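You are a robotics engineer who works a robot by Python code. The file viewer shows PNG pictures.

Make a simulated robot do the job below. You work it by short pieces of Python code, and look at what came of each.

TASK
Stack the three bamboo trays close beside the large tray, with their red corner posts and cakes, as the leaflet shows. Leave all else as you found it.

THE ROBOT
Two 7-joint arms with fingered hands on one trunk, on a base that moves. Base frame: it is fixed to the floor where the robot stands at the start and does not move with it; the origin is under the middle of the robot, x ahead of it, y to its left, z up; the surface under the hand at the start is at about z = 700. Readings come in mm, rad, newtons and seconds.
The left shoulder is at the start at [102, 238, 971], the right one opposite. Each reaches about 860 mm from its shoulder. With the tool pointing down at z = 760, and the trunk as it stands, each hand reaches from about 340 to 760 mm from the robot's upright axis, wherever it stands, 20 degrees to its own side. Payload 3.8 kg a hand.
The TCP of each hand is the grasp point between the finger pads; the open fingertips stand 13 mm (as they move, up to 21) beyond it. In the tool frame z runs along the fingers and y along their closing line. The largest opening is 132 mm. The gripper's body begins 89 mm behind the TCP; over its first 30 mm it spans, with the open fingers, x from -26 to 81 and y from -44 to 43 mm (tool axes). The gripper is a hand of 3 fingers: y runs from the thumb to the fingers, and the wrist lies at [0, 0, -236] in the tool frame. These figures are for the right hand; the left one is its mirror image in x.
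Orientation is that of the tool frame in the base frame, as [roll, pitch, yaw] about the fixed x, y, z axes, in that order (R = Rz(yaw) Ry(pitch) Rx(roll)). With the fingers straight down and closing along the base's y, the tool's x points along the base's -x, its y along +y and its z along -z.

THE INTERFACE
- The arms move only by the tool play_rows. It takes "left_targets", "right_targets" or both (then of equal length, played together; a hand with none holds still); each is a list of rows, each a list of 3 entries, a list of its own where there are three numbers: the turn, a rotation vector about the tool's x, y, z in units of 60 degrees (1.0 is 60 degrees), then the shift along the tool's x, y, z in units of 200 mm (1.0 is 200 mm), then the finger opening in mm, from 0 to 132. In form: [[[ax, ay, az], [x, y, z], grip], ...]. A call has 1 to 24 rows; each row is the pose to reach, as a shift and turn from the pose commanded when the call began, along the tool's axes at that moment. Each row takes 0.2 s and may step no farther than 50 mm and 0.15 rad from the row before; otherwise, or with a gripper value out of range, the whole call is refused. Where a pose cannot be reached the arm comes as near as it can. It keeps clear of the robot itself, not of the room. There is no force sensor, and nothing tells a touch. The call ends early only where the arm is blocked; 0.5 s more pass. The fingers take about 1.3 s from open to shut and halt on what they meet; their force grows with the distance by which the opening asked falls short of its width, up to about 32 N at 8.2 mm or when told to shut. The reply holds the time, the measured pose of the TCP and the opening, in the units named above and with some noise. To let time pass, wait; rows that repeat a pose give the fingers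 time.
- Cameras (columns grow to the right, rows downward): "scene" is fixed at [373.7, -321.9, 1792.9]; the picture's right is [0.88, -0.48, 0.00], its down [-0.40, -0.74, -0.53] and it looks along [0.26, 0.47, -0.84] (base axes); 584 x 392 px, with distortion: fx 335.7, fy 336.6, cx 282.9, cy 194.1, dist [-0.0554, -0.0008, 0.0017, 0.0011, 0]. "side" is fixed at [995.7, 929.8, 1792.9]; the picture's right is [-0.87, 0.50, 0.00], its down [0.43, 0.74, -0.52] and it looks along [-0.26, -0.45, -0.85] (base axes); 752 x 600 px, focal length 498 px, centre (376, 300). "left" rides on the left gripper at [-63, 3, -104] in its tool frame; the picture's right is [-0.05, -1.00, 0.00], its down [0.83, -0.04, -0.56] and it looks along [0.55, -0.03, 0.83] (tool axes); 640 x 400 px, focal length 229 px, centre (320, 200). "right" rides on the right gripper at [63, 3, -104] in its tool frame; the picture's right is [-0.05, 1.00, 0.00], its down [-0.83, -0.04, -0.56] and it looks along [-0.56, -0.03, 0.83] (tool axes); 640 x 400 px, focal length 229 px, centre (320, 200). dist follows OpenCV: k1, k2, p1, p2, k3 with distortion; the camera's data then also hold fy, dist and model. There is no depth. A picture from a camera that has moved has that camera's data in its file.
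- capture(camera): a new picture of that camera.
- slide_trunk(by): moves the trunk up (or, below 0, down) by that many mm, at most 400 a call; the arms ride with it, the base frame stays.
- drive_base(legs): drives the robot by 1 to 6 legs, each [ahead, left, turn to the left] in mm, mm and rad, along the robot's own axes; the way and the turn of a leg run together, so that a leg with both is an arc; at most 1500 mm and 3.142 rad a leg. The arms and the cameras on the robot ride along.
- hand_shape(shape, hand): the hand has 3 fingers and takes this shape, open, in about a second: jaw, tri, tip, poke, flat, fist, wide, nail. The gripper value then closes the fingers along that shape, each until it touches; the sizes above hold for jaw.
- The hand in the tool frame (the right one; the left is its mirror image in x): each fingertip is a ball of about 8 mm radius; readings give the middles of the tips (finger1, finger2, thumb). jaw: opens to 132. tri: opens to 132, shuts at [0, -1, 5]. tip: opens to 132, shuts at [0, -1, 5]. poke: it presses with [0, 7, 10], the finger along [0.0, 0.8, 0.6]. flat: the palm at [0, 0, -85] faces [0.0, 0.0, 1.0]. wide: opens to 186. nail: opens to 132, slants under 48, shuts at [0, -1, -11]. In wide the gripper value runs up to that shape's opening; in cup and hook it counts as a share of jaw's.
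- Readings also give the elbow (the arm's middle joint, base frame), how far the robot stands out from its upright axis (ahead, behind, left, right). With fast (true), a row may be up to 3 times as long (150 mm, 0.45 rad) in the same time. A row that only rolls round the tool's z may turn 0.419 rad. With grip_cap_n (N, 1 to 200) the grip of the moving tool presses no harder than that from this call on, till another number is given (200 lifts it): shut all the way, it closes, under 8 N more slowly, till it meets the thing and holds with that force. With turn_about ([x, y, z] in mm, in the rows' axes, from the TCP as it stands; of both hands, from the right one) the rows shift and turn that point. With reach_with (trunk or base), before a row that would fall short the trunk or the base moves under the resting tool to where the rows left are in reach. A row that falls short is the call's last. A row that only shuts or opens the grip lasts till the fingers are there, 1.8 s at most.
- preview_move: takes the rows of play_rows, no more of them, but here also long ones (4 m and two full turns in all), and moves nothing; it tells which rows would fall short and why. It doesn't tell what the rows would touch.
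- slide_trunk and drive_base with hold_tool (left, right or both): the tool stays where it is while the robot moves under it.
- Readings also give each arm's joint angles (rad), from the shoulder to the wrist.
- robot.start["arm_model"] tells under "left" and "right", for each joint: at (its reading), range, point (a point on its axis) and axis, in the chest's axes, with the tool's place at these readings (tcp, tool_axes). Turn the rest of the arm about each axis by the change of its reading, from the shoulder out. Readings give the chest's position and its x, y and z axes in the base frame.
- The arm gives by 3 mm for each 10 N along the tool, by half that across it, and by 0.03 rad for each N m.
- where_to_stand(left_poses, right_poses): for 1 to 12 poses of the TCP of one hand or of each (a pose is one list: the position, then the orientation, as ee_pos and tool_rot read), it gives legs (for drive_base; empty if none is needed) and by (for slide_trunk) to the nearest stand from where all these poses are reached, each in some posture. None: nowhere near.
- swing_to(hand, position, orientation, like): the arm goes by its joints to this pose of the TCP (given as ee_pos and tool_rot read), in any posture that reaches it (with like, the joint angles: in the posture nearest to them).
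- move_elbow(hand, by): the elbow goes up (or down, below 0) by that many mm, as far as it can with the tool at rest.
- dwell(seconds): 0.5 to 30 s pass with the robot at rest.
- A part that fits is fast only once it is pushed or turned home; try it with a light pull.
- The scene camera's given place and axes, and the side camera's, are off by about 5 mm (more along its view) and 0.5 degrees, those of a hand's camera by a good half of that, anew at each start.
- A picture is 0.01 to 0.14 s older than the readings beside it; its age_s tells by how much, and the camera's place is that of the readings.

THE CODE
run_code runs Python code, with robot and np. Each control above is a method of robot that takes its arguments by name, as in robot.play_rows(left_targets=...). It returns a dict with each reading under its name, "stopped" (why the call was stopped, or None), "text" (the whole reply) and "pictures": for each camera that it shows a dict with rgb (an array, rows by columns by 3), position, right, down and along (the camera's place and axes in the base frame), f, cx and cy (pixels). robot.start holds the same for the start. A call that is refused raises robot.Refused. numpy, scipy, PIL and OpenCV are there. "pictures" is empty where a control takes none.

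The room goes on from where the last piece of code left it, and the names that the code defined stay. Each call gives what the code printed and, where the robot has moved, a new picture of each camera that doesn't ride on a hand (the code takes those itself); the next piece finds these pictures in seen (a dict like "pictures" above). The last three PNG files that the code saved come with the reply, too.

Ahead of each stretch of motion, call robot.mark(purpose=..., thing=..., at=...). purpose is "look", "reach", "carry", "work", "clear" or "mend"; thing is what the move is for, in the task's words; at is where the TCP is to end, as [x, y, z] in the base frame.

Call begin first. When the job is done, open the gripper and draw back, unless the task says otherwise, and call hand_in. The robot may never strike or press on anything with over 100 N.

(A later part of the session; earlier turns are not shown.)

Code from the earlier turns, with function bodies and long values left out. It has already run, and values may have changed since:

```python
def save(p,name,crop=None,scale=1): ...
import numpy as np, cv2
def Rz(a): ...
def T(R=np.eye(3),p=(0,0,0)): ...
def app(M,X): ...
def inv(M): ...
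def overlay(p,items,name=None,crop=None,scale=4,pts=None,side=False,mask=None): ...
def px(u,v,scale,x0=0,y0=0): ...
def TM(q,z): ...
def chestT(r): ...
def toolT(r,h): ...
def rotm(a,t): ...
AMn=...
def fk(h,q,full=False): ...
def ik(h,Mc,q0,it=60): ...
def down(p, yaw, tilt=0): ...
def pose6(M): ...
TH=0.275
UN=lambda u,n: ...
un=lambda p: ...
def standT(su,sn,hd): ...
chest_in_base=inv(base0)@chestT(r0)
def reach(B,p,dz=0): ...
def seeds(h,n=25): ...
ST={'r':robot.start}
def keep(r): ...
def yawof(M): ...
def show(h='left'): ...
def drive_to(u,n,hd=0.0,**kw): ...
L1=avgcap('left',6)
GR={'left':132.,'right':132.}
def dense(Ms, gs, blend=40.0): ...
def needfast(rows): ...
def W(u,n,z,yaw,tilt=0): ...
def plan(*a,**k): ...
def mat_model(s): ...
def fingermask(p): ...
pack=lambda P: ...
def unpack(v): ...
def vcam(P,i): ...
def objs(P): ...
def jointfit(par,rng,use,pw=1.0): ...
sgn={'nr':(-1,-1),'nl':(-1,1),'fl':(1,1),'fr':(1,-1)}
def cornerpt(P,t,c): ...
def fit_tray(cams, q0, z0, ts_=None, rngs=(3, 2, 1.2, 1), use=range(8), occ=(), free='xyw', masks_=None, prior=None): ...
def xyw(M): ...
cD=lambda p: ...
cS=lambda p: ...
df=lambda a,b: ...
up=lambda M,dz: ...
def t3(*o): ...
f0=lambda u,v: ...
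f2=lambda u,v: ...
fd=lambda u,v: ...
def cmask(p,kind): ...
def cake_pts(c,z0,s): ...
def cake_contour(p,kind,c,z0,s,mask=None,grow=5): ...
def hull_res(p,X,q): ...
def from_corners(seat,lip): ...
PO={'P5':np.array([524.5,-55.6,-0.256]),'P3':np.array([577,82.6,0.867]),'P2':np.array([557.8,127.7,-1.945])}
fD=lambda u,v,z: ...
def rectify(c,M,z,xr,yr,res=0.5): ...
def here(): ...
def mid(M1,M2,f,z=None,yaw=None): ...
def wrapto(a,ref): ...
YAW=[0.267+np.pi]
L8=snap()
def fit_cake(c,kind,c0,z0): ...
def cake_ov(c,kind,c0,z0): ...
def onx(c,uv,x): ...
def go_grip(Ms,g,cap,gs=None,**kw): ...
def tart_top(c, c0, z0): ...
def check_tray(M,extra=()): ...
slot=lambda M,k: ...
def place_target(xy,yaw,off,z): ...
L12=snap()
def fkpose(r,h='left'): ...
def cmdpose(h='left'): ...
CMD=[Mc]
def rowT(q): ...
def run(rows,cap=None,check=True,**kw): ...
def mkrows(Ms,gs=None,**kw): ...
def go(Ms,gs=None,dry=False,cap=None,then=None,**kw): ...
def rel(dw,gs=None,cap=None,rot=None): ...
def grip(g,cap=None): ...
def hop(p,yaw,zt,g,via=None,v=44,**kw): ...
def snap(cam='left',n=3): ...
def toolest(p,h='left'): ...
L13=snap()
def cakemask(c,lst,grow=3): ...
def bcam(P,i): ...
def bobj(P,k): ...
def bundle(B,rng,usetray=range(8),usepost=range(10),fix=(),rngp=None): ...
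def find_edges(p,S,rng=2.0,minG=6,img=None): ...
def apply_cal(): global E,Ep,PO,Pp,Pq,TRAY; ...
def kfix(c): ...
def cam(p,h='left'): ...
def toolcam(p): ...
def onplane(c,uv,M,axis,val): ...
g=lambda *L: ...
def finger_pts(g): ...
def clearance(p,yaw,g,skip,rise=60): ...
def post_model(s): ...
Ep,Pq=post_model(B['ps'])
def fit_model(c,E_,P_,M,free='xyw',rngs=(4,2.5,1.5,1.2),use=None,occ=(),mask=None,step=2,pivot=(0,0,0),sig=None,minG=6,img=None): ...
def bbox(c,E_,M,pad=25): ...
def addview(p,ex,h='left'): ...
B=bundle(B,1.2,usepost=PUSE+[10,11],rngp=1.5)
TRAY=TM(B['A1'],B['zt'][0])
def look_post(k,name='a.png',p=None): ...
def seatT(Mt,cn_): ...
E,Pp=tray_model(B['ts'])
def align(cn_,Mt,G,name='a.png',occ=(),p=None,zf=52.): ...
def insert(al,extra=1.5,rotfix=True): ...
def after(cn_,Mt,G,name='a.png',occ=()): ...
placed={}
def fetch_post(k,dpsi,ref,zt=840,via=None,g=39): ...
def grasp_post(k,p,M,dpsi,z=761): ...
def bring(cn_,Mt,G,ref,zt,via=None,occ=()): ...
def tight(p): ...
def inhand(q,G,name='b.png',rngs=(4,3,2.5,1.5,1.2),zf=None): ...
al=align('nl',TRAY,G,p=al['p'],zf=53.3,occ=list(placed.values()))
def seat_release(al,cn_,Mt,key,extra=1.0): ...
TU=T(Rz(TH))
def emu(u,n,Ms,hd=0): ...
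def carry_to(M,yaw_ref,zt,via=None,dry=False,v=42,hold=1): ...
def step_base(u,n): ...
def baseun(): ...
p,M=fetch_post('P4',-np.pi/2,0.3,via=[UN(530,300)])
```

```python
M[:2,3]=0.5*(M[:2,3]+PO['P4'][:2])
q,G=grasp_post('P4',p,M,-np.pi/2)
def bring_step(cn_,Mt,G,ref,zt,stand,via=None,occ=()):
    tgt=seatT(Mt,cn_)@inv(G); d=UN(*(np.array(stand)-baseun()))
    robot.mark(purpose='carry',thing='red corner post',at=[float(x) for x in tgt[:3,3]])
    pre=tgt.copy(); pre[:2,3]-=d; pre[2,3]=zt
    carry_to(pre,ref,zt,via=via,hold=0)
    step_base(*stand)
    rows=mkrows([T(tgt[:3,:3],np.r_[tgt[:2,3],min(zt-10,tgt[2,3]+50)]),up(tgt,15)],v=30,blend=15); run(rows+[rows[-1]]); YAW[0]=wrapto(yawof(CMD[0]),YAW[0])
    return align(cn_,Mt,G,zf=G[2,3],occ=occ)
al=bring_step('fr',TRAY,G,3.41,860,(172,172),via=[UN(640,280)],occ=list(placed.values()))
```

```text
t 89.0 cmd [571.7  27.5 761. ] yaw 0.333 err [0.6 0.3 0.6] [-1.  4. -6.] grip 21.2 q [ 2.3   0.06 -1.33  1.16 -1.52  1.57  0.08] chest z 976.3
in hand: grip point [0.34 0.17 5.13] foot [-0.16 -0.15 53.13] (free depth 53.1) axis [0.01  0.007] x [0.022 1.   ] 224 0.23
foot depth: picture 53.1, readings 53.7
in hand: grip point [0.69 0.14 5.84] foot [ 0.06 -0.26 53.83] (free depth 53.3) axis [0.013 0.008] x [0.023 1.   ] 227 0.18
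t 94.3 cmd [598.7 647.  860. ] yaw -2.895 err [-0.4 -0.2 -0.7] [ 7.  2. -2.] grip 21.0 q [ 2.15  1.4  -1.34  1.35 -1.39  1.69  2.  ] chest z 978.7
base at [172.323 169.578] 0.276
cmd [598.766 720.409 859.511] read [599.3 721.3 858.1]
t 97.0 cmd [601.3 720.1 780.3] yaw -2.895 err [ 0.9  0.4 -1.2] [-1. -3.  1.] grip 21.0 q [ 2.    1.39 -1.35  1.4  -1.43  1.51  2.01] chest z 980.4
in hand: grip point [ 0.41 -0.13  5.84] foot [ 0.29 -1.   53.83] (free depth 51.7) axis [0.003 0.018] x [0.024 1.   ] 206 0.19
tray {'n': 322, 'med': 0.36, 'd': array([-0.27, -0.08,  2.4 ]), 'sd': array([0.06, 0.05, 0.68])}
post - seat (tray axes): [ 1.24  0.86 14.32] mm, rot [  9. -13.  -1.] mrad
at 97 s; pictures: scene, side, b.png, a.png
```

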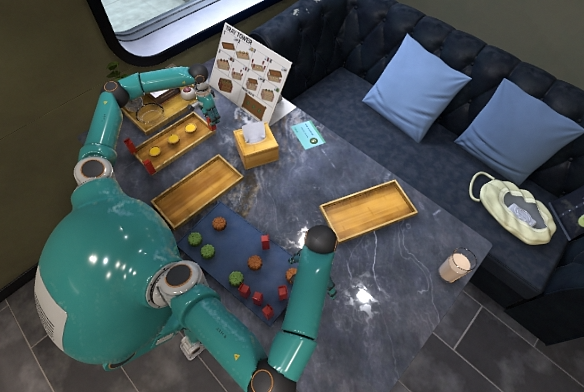

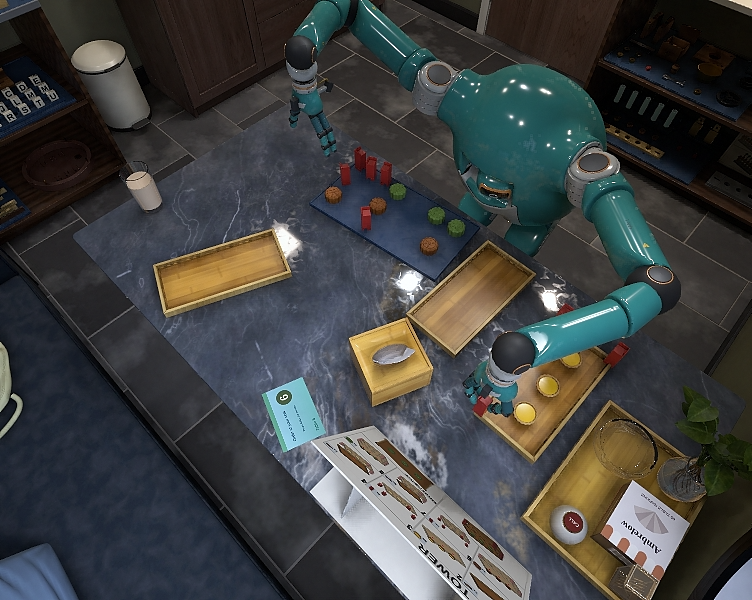

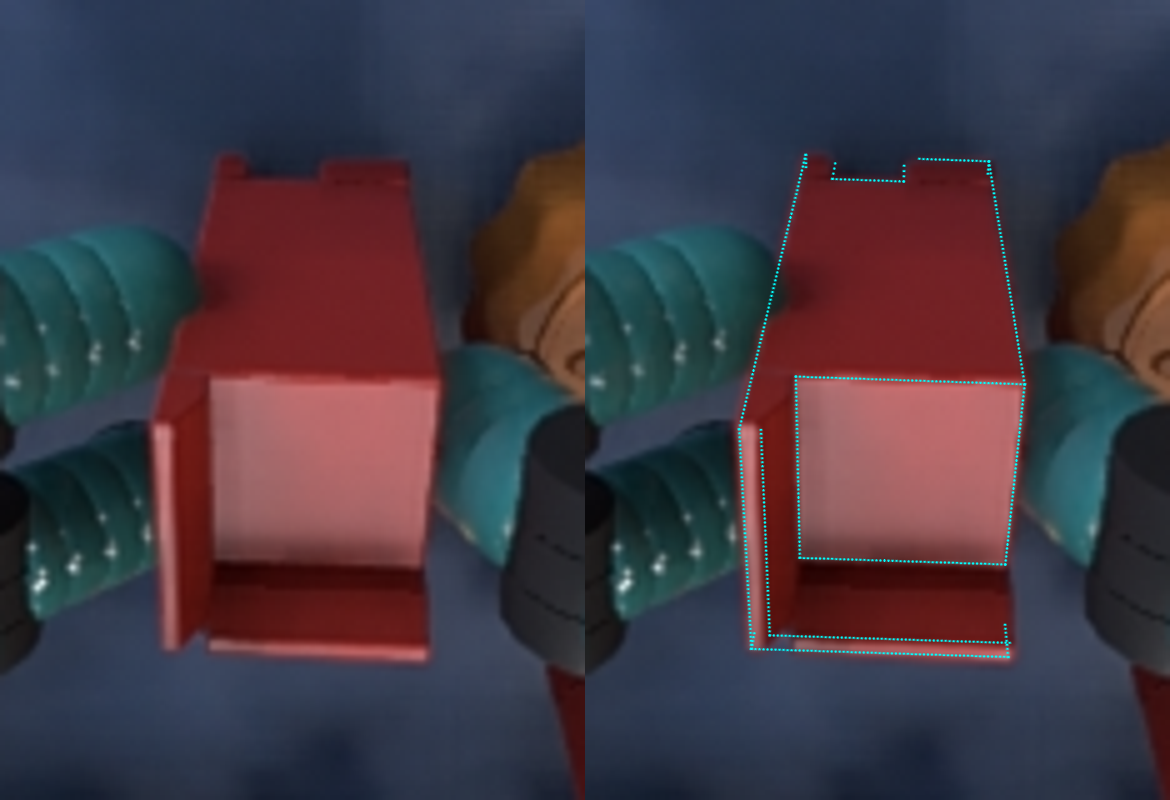

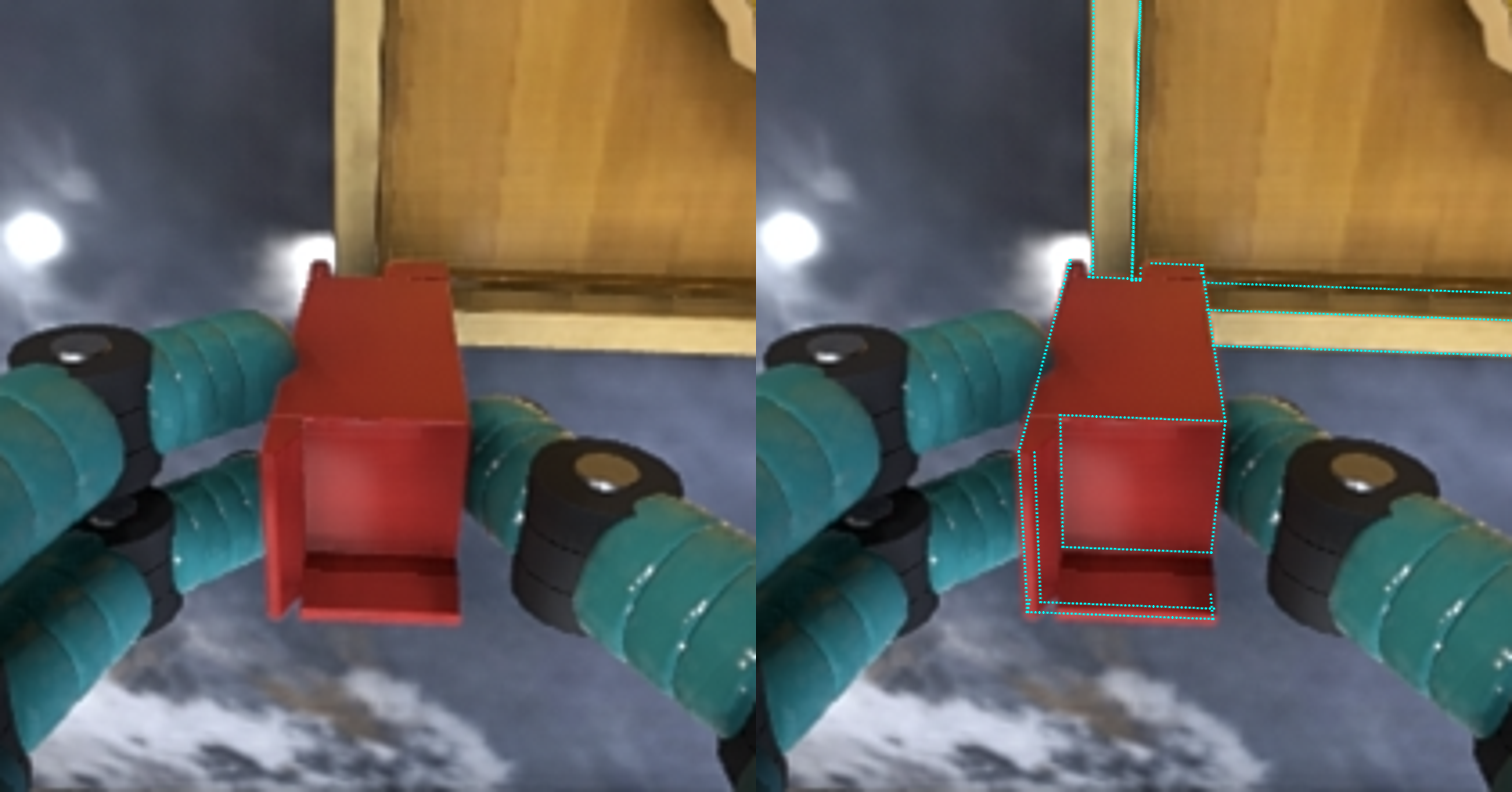

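```python
al=align('fr',TRAY,al['G'],p=al['p'],zf=53.1,occ=list(placed.values()),name=None)
a2=seat_release(al,'fr',TRAY,'fr1')
if 'fr1' in placed:
    import shutil; shutil.copy('a.png','c.png')
    p,M=fetch_post('P2',np.pi,1.2,via=[UN(660,300)])
```

```text
in hand: grip point [ 0.12 -0.12  5.11] foot [-0.   -0.99 53.1 ] (free depth 51.7) axis [0.003 0.018] x [0.024 1.   ] 206 0.19
tray {'n': 322, 'med': 0.36, 'd': array([-0.27, -0.08,  2.4 ]), 'sd': array([0.06, 0.05, 0.68])}
post - seat (tray axes): [ 0.94  0.86 15.04] mm, rot [  9. -13.  -1.] mrad
t 98.1 cmd [600.8 718.9 764.3] yaw -2.894 err [ 1.3  1.2 -0.2] [-1. -3.  0.] grip 21.0 q [ 1.97  1.39 -1.36  1.41 -1.44  1.48  2.02] chest z 980.5
in hand: grip point [ 0.07 -0.12  5.11] foot [ 0.01 -0.82 53.1 ] (free depth 51.3) axis [0.001 0.014] x [0.024 1.   ] 196 0.21
tray {'n': 330, 'med': 0.25, 'd': array([-0.23, -0.72,  1.63]), 'sd': array([0.06, 0.04, 0.64])}
post - seat (tray axes): [ 0.39  0.69 -0.23] mm, rot [  5. -15.  -1.] mrad
in hand: grip point [-0.45 -0.09  3.66] foot [-0.58 -0.96 51.65] (free depth 51.6) axis [0.003 0.018] x [0.024 1.   ] 206 0.19
in hand: grip point [-0.6  -0.09  3.38] foot [-0.69 -0.78 51.37] (free depth 51.4) axis [0.002 0.014] x [0.023 1.   ] 196 0.21
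t 99.3 cmd [600.8 718.9 764.3] yaw -2.894 err [ 1.2  0.9 -0.2] [-1. -3.  0.] grip 42.0 q [ 1.97  1.39 -1.36  1.41 -1.44  1.48  2.02] chest z 980.4
released post - seat [-0.47  0.14  0.84] yaw -0.018 189 0.22 tray shift [-0.17 -0.47  1.84]
t 103.9 cmd [556.  125.7 802. ] yaw 1.185 err [ 1.  -0.1  0.7] [ 1. -1. -2.] grip 40.7 q [ 2.34  0.18 -1.3   1.34 -1.46  1.61  1.01] chest z 978.9
P2 [556.152 125.807 708.195  -1.965] {'n': 140, 'med': 0.17, 'd': array([-0.15,  0.11,  0.49, -9.24]), 'sd': array([0.11, 0.03, 0.22, 3.8 ])}
clearance (31.4, 'b2')
at 104 s; pictures: scene, side, b.png, c.png, a.png
```

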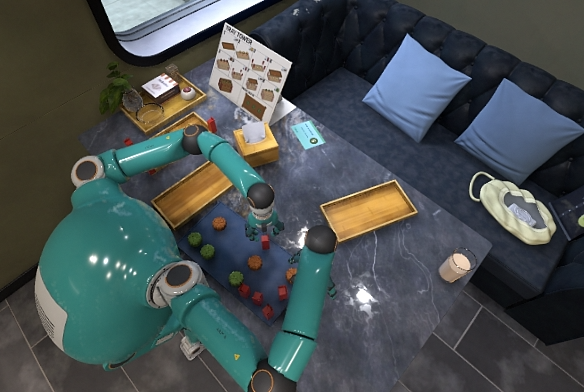

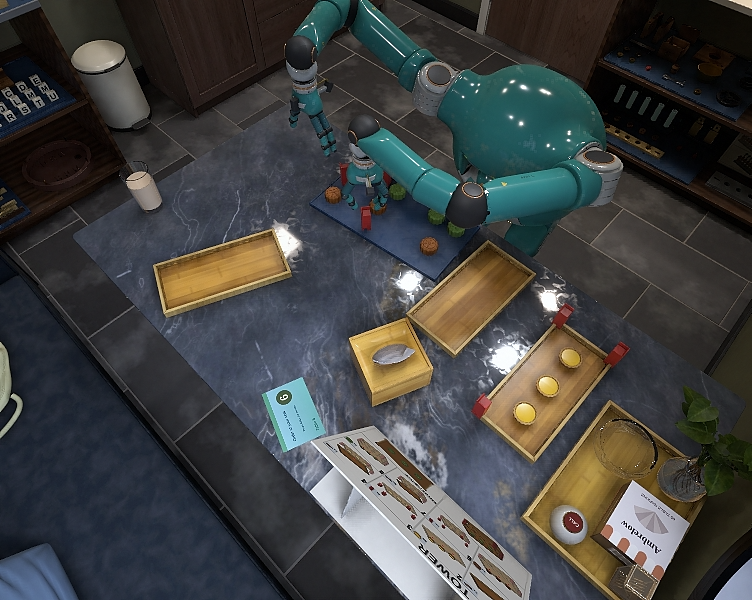

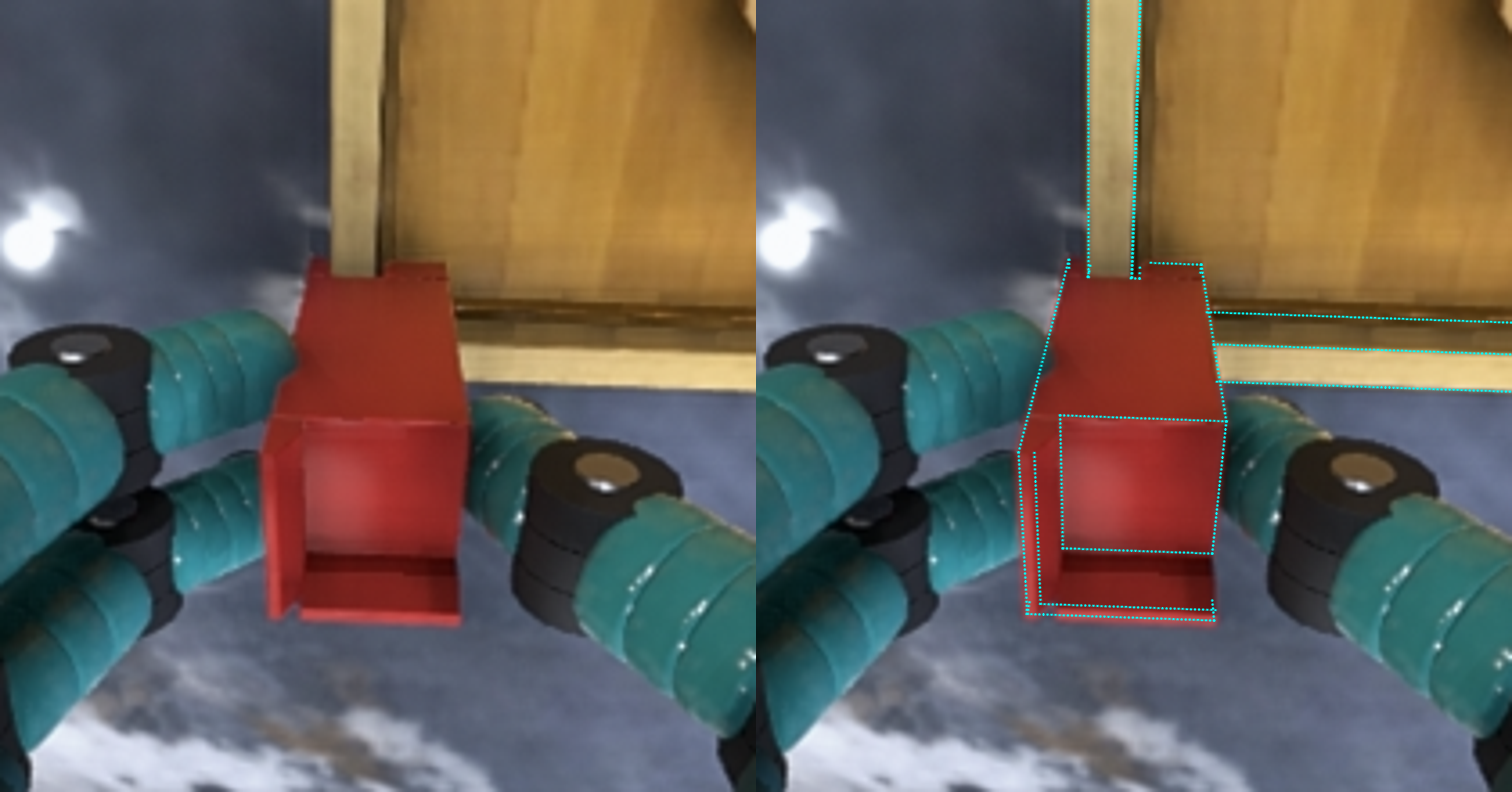

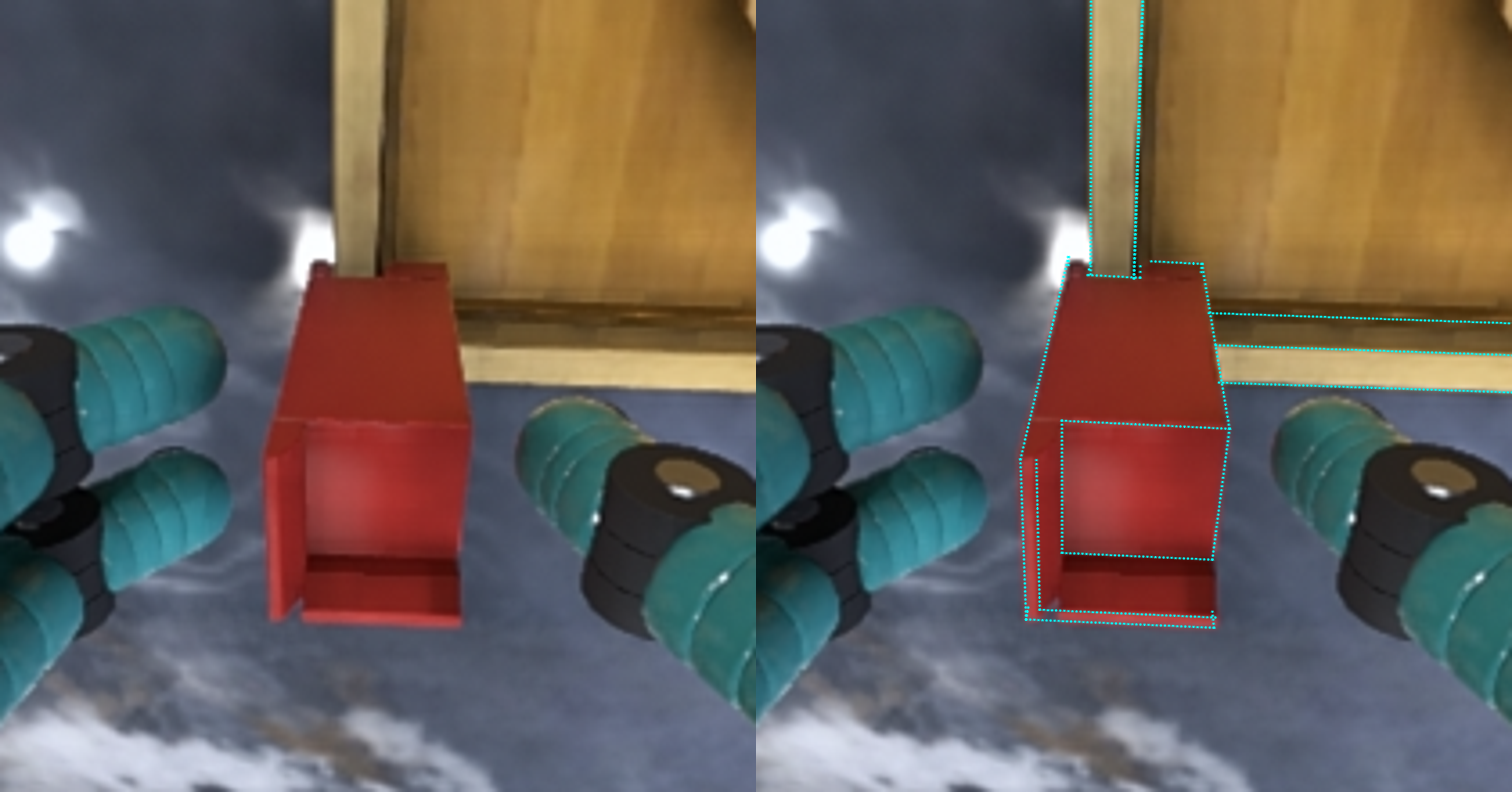

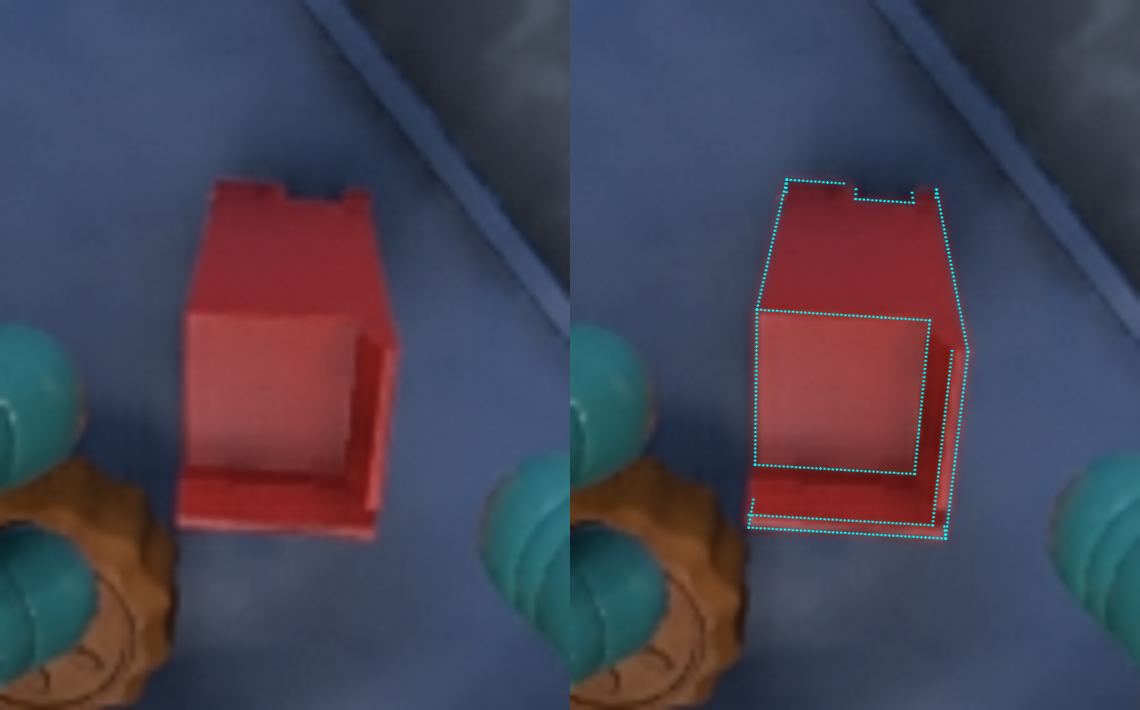

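```python
q,G=grasp_post('P2',p,M,np.pi)
al=bring('fl',TRAY,G,3.41,856,via=[UN(650,320)],occ=list(placed.values()))
```

```text
t 106.0 cmd [555.7 125.8 761. ] yaw 1.176 err [1.7 1.2 0.2] [ 0. -2.  0.] grip 20.1 q [ 2.28  0.16 -1.35  1.35 -1.51  1.55  1.01] chest z 978.9
in hand: grip point [ 2.54 -0.96  6.01] foot [ 1.92 -1.16 54.01] (free depth 54.0) axis [0.013 0.004] x [ 0.998 -0.063] 206 0.19
foot depth: picture 54.0, readings 53.6
in hand: grip point [ 2.62 -0.96  6.22] foot [ 2.   -1.16 54.21] (free depth 54.0) axis [0.013 0.004] x [ 0.998 -0.063] 206 0.19
t 111.0 cmd [560.6 859.6 780.7] yaw -2.934 err [-1.7  1.3  0.8] [ 1. -0. -2.] grip 19.1 q [ 1.88  1.48 -1.28  1.07 -1.43  1.55  1.55] chest z 980.8
in hand: grip point [ 2.88 -0.53  6.22] foot [ 2.66 -0.69 54.21] (free depth 53.2) axis [0.005 0.003] x [ 0.998 -0.057] 194 0.18
tray {'n': 245, 'med': 0.22, 'd': array([ 0.29, -0.66, -0.01]), 'sd': array([0.1 , 0.06, 1.04])}
post - seat (tray axes): [-0.49  1.28 15.74] mm, rot [-0. -9. -8.] mrad
at 111 s; pictures: scene, side, b.png, a.png
```

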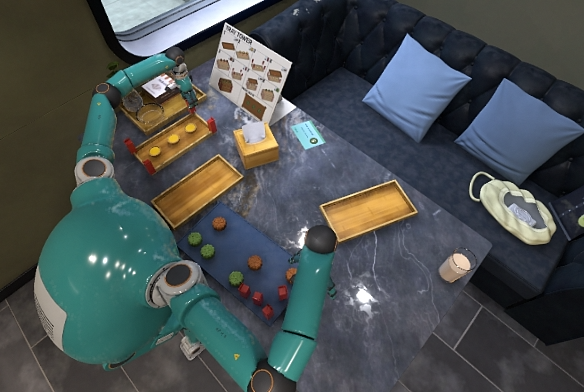

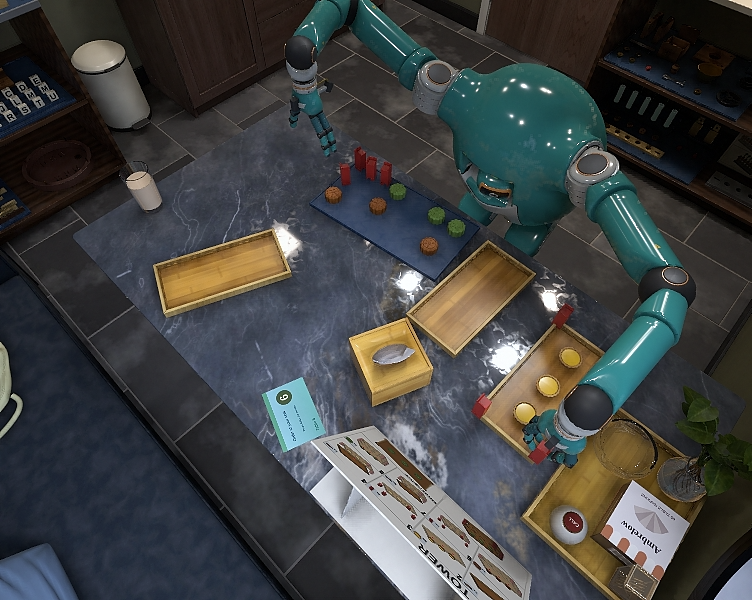

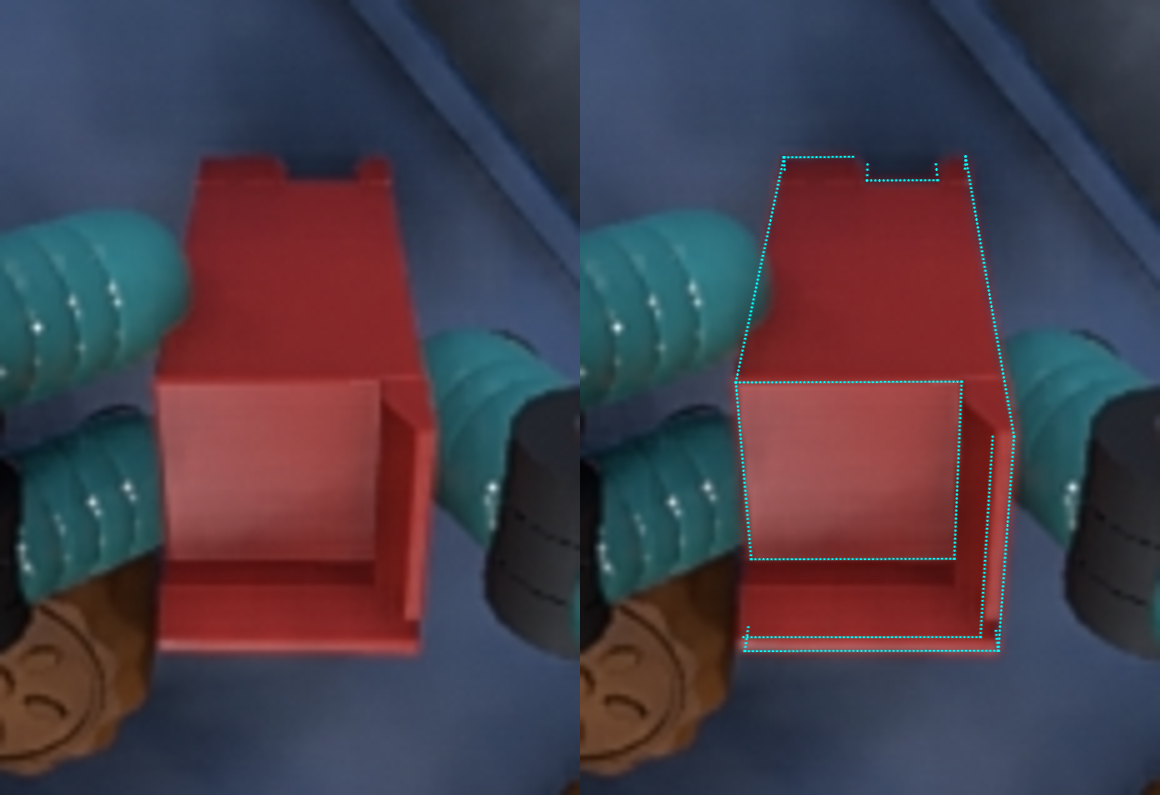

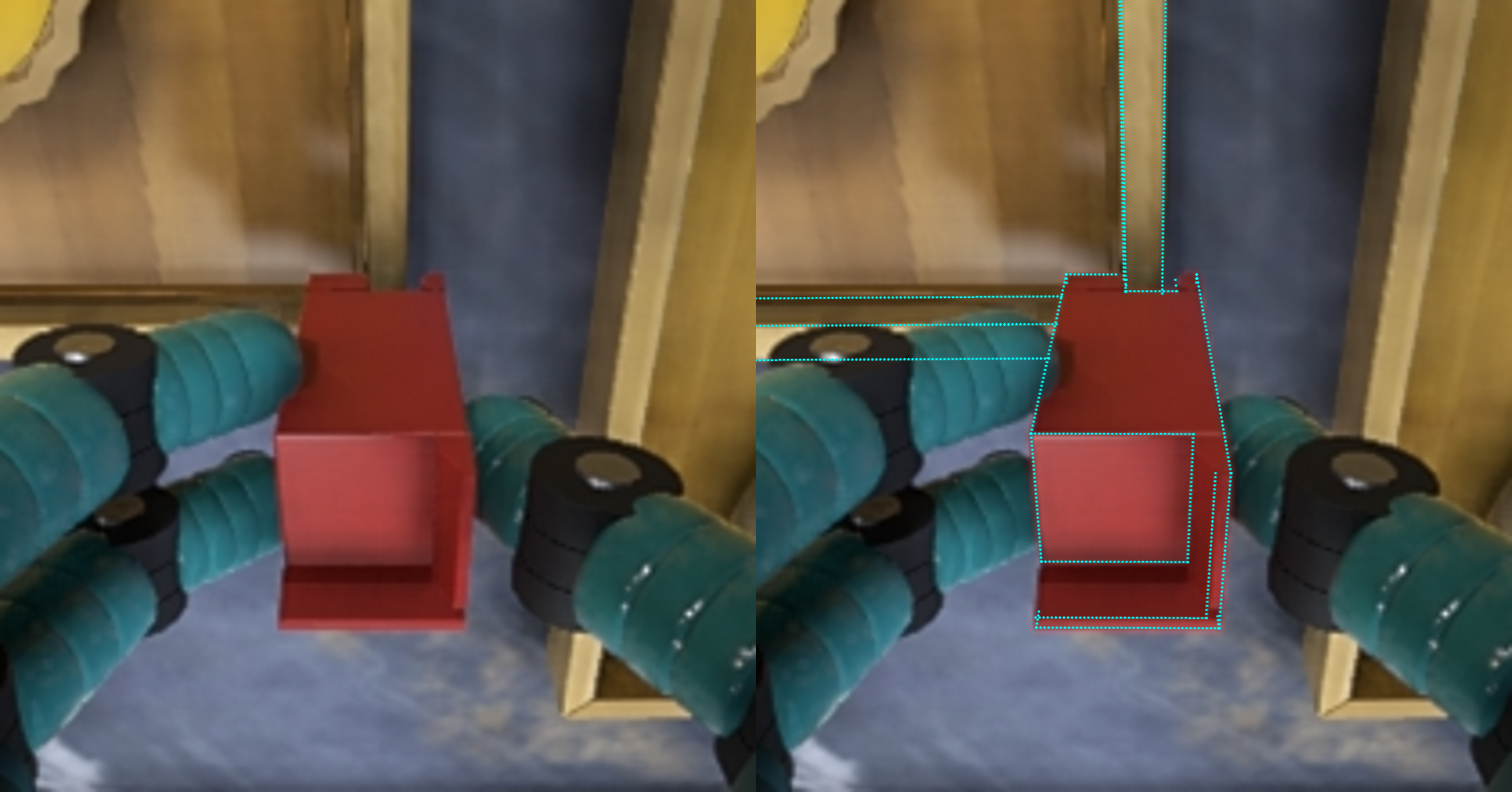

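```python
al['err'][:2]*=0.8
a2=seat_release(al,'fl',TRAY,'fl1')
for k,Mx in placed.items(): print(k,(inv(TRAY)@Mx)[:3,3].round(2),(inv(TRAY)@seatT(TRAY,k[:2]))[:3,3].round(2))
ZT=B['zt'][0]
MB=check_tray(TM(B['B'],ZT)); check_tray(TRAY,[(Pq,Mx) for Mx in placed.values()])
for yw in (xyw(MB)[3]+np.pi,xyw(MB)[3]):
    Ms=[up(CMD[0],75),down(np.r_[UN(680,520),835],(YAW[0]+yw)/2),down(np.r_[MB[:2,3],800],yw),down(np.r_[MB[:2,3],709],yw)]
    go(Ms,184,dry=True)
```

```text
t 112.1 cmd [561.4 858.9 764. ] yaw -2.927 err [0.4 1.3 1. ] [ 1. -1. -1.] grip 19.1 q [ 1.85  1.46 -1.28  1.06 -1.43  1.51  1.56] chest z 980.8
in hand: grip point [ 2.79 -0.54  6.23] foot [ 1.74 -0.72 54.21] (free depth 53.1) axis [0.022 0.004] x [ 0.998 -0.059] 199 0.25
tray {'n': 235, 'med': 0.31, 'd': array([-0.74, -0.63, -0.7 ]), 'sd': array([0.14, 0.07, 1.28])}
post - seat (tray axes): [ 1.5   0.06 -0.97] mm, rot [0. 7. 4.] mrad
in hand: grip point [ 2.47 -0.51  5.22] foot [ 2.25 -0.68 53.22] (free depth 53.2) axis [0.005 0.003] x [ 0.998 -0.057] 194 0.18
in hand: grip point [ 2.33 -0.51  5.13] foot [ 1.3  -0.63 53.12] (free depth 53.1) axis [0.022 0.003] x [ 0.998 -0.057] 202 0.25
t 113.4 cmd [561.4 858.9 764. ] yaw -2.927 err [0.3 1.3 1. ] [ 1. -3. -1.] grip 41.1 q [ 1.85  1.46 -1.28  1.06 -1.43  1.51  1.56] chest z 980.8
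released post - seat [ 1.    0.17 -0.06] yaw -0.009 186 0.27 tray shift [-0.86 -0.61  1.25]
nr1 [-158.21  -73.5    11.15] [-157.55  -73.1    10.69]
nl1 [-157.58   72.53   10.92] [-157.55   73.1    10.69]
fr1 [157.08 -72.96  11.53] [157.55 -73.1   10.69]
fl1 [158.55  73.27  10.63] [157.55  73.1   10.69]
side camera: tray [432.909 461.191 700.817   0.265] (195, 0.11) shift [ 0.016 -0.17   0.    -0.   ]
side camera: tray [431.113 748.479 700.817   0.27 ] (124, 0.11) shift [ 0.401 -0.099  0.    -0.   ]
15 rows fast False left hand would fall short: row 14, 15 (row 14: joint 1, 3, 7 at its end (1 is at the shoulder); short by 10.0 mm and 0.0 rad; another posture of the arm reaches the last pose; with reach_with the robot looks for a place from which the rows are in reach)
left fingertips at the last pose, as now bent (base frame): [[430.0, 430.0, 704.0], [453.0, 437.0, 704.0], [426.0, 491.0, 705.0]]
24 rows fast True every row is in reach
left fingertips at the last pose, as now bent (base frame): [[438.0, 493.0, 704.0], [414.0, 486.0, 704.0], [441.0, 433.0, 705.0]]
at 113 s; pictures: scene, side, b.png, a.png
```

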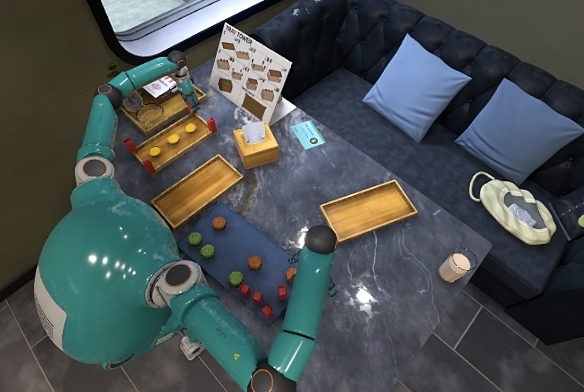

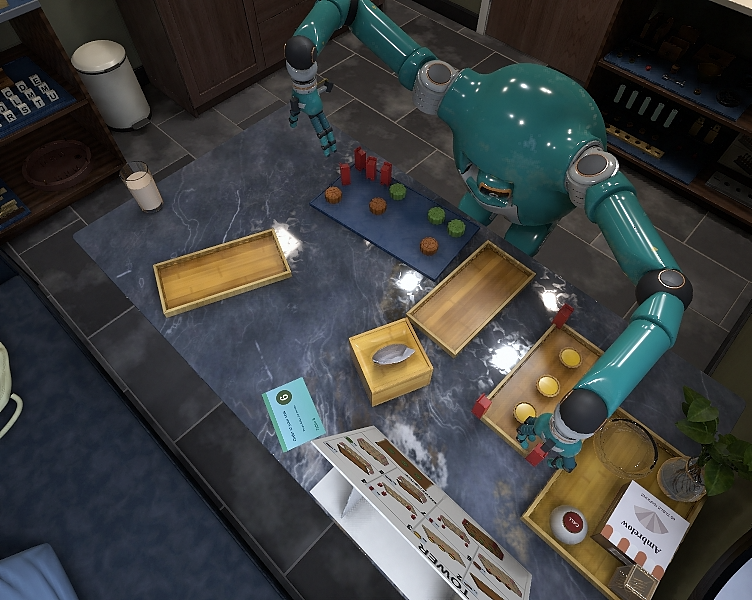

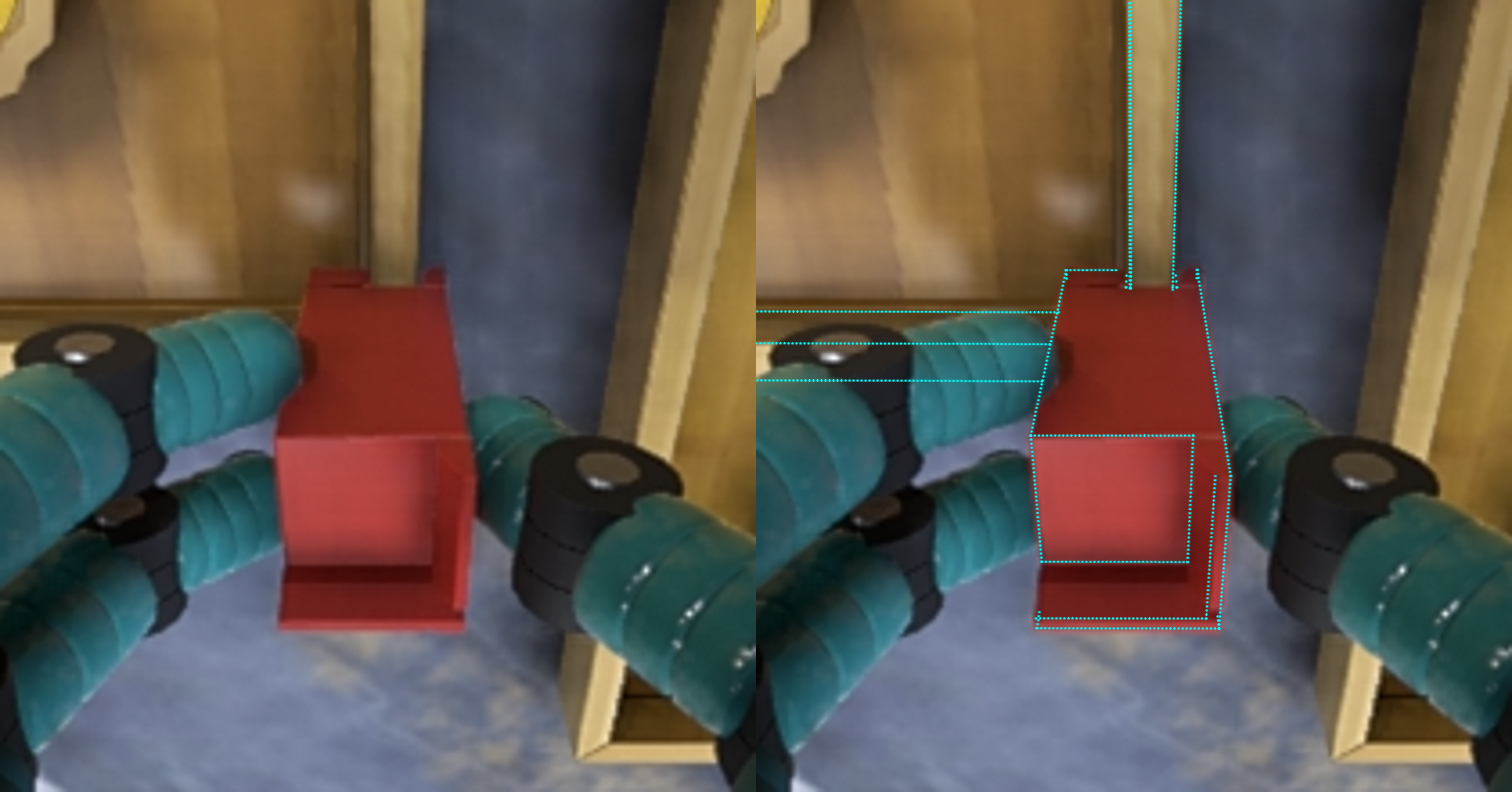

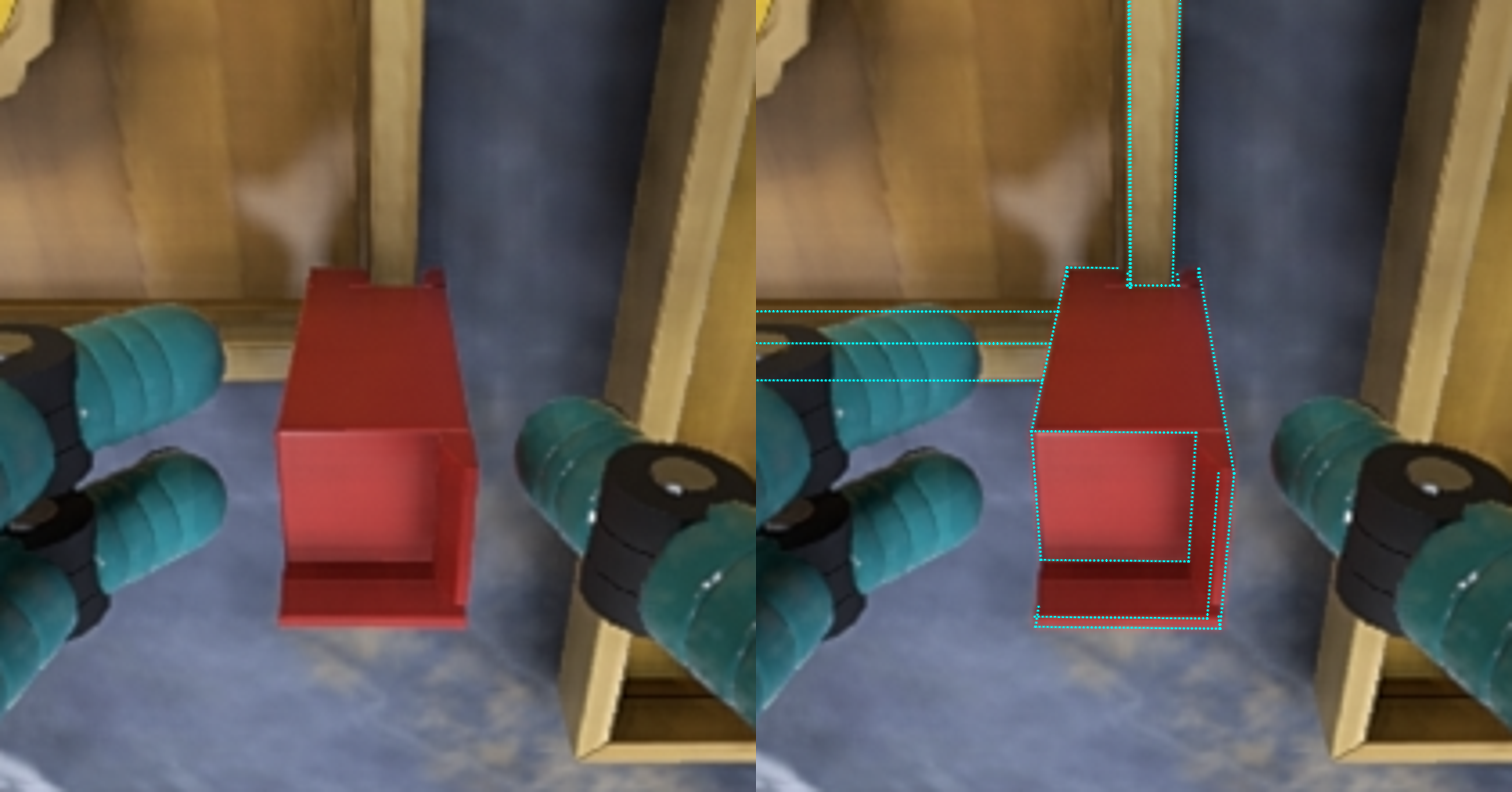

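```python
yB=xyw(MB)[3]+np.pi
robot.mark(purpose='reach',thing='second bamboo tray',at=[float(MB[0,3]),float(MB[1,3]),709])
stand=(150,35); d=UN(*(np.array(stand)-baseun()))
hop(np.r_[MB[:2,3]-d,842],yB,842,184,blend=36)
step_base(*stand)
go([down(np.r_[MB[:2,3],800],yB),down(np.r_[MB[:2,3],755],yB)],184,v=34); YAW[0]=yB
p=snap(); c=cam(p)
M2,info=fit_model(c,E,Pp,MB,'xyzw',rngs=(5,3,2,1.5),use=range(8),step=3,sig=[5,5,3,1,1,20],minG=8); print(xyw(M2),info)
overlay(c,[(E,Pp,M2),(E,Pp,TRAY)]+[(Ep,Pq,Mx) for Mx in placed.values()],'a.png',scale=2.3); check_tray(MB)
```

```text
t 115.9 cmd [417.8 597.  842. ] yaw -2.877 err [ 0.6 -0.4  2. ] [ 3.  1. -2.] grip 137.3 q [ 2.04  1.79 -1.16  2.3  -1.24  1.6   2.58] chest z 978.5
base at [145.109  37.402] 0.273
cmd [433.741 461.753 842.656] read [433.7 461.4 843.9]
t 119.2 cmd [432.9 461.2 755. ] yaw -2.877 err [ 0.9 -2.3  0.5] [ 2.  3. -4.] grip 183.3 q [ 1.84  1.76 -1.26  2.35 -1.46  1.39  2.61] chest z 979.6
[433.264 461.915 701.198   0.264] {'n': 524, 'med': 0.13, 'd': array([ 0.53,  0.6 ,  0.38, -0.91]), 'sd': array([0.08, 0.01, 0.02, 0.22])}
side camera: tray [432.891 461.177 700.817   0.264] (156, 0.1) shift [-0.017 -0.015  0.    -0.001]
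at 119 s; pictures: scene, side, a.png
```

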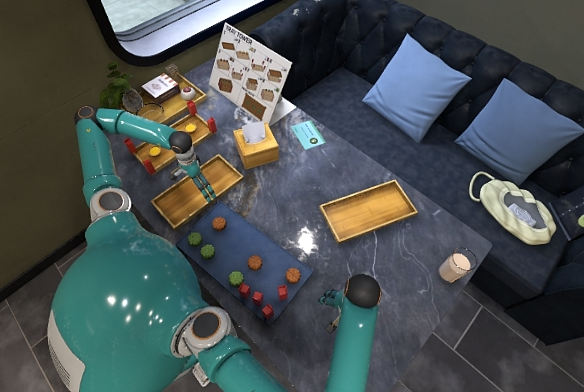

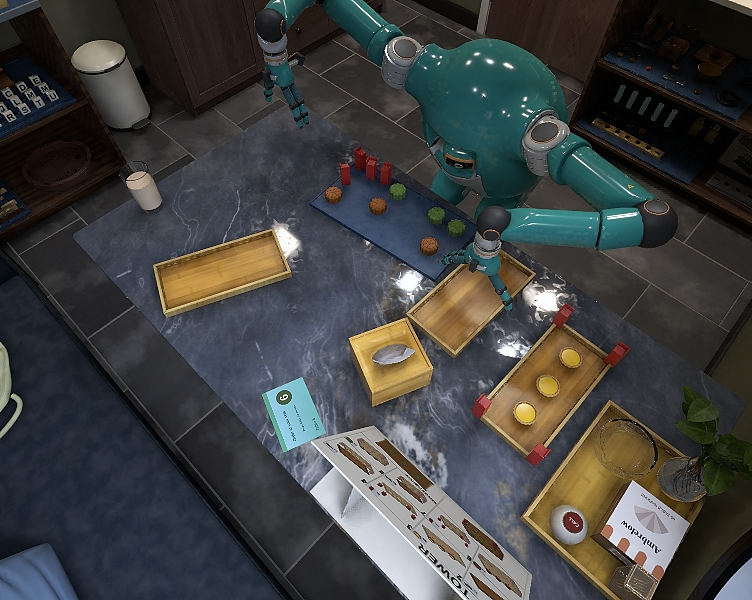

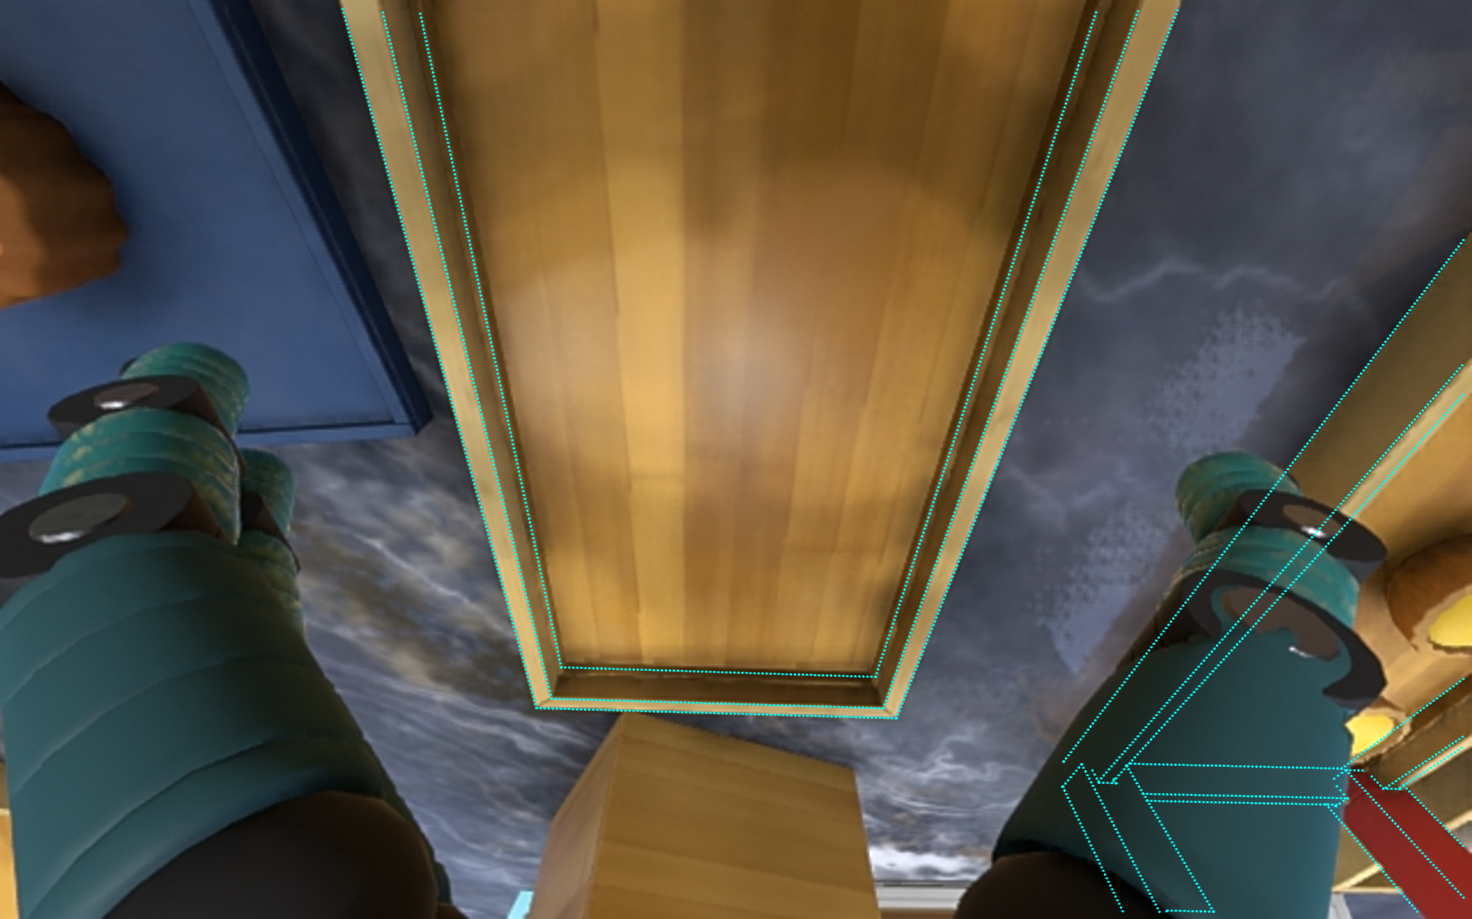

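```python
cxy=CMD[0][:2,3]+0.6*(M2[:2,3]-toolest(p)[:2,3])
go([down(np.r_[cxy,745],yB),down(np.r_[cxy,709.5],yB)],[184,182],then=145,cap=25,v=20,blend=8)
def tray_inhand(q,Gi,name='a.png'):
    tc=toolcam(q); G2,info=fit_model(tc,E,Pp,Gi,'xyzrpw',rngs=(5,3,2,1.5),use=range(8),step=3,sig=[5,5,3,20,20,20],minG=8)
    print('tray in hand',G2[:3,3].round(2),'x',G2[:3,0].round(4),'z',G2[:3,2].round(4),info['n'],info['med'],info['sd'])
    if name: overlay(tc,[(E,Pp,G2)],name,scale=2.3)
    return G2
q=snap(); MB2=check_tray(MB); Gk=inv(toolest(q))@MB2; print('by readings ',Gk[:3,3].round(2),'x',Gk[:3,0].round(4),'z',Gk[:3,2].round(4))
GB=tray_inhand(q,Gk); qB=q
```

```text
t 121.5 cmd [432.9 462.4 709.5] yaw -2.877 err [ 1.5 -0.4  1.6] [ 2.  0. -5.] grip 160.4 q [ 1.74  1.72 -1.3   2.34 -1.58  1.3   2.63] chest z 979.6
side camera: tray [432.854 461.208 700.817   0.264] (128, 0.1) shift [-0.055  0.017  0.    -0.001]
by readings  [-1.    0.81  9.81] x [ 1.    -0.003 -0.   ] z [-0.    -0.001 -1.   ]
tray in hand [-0.4   0.24 10.52] x [ 1.    -0.003 -0.001] z [-0.001 -0.003 -1.   ] 578 0.31 [0.13 0.04 0.02 0.73 0.25 0.21]
at 122 s; pictures: scene, side, a.png
```

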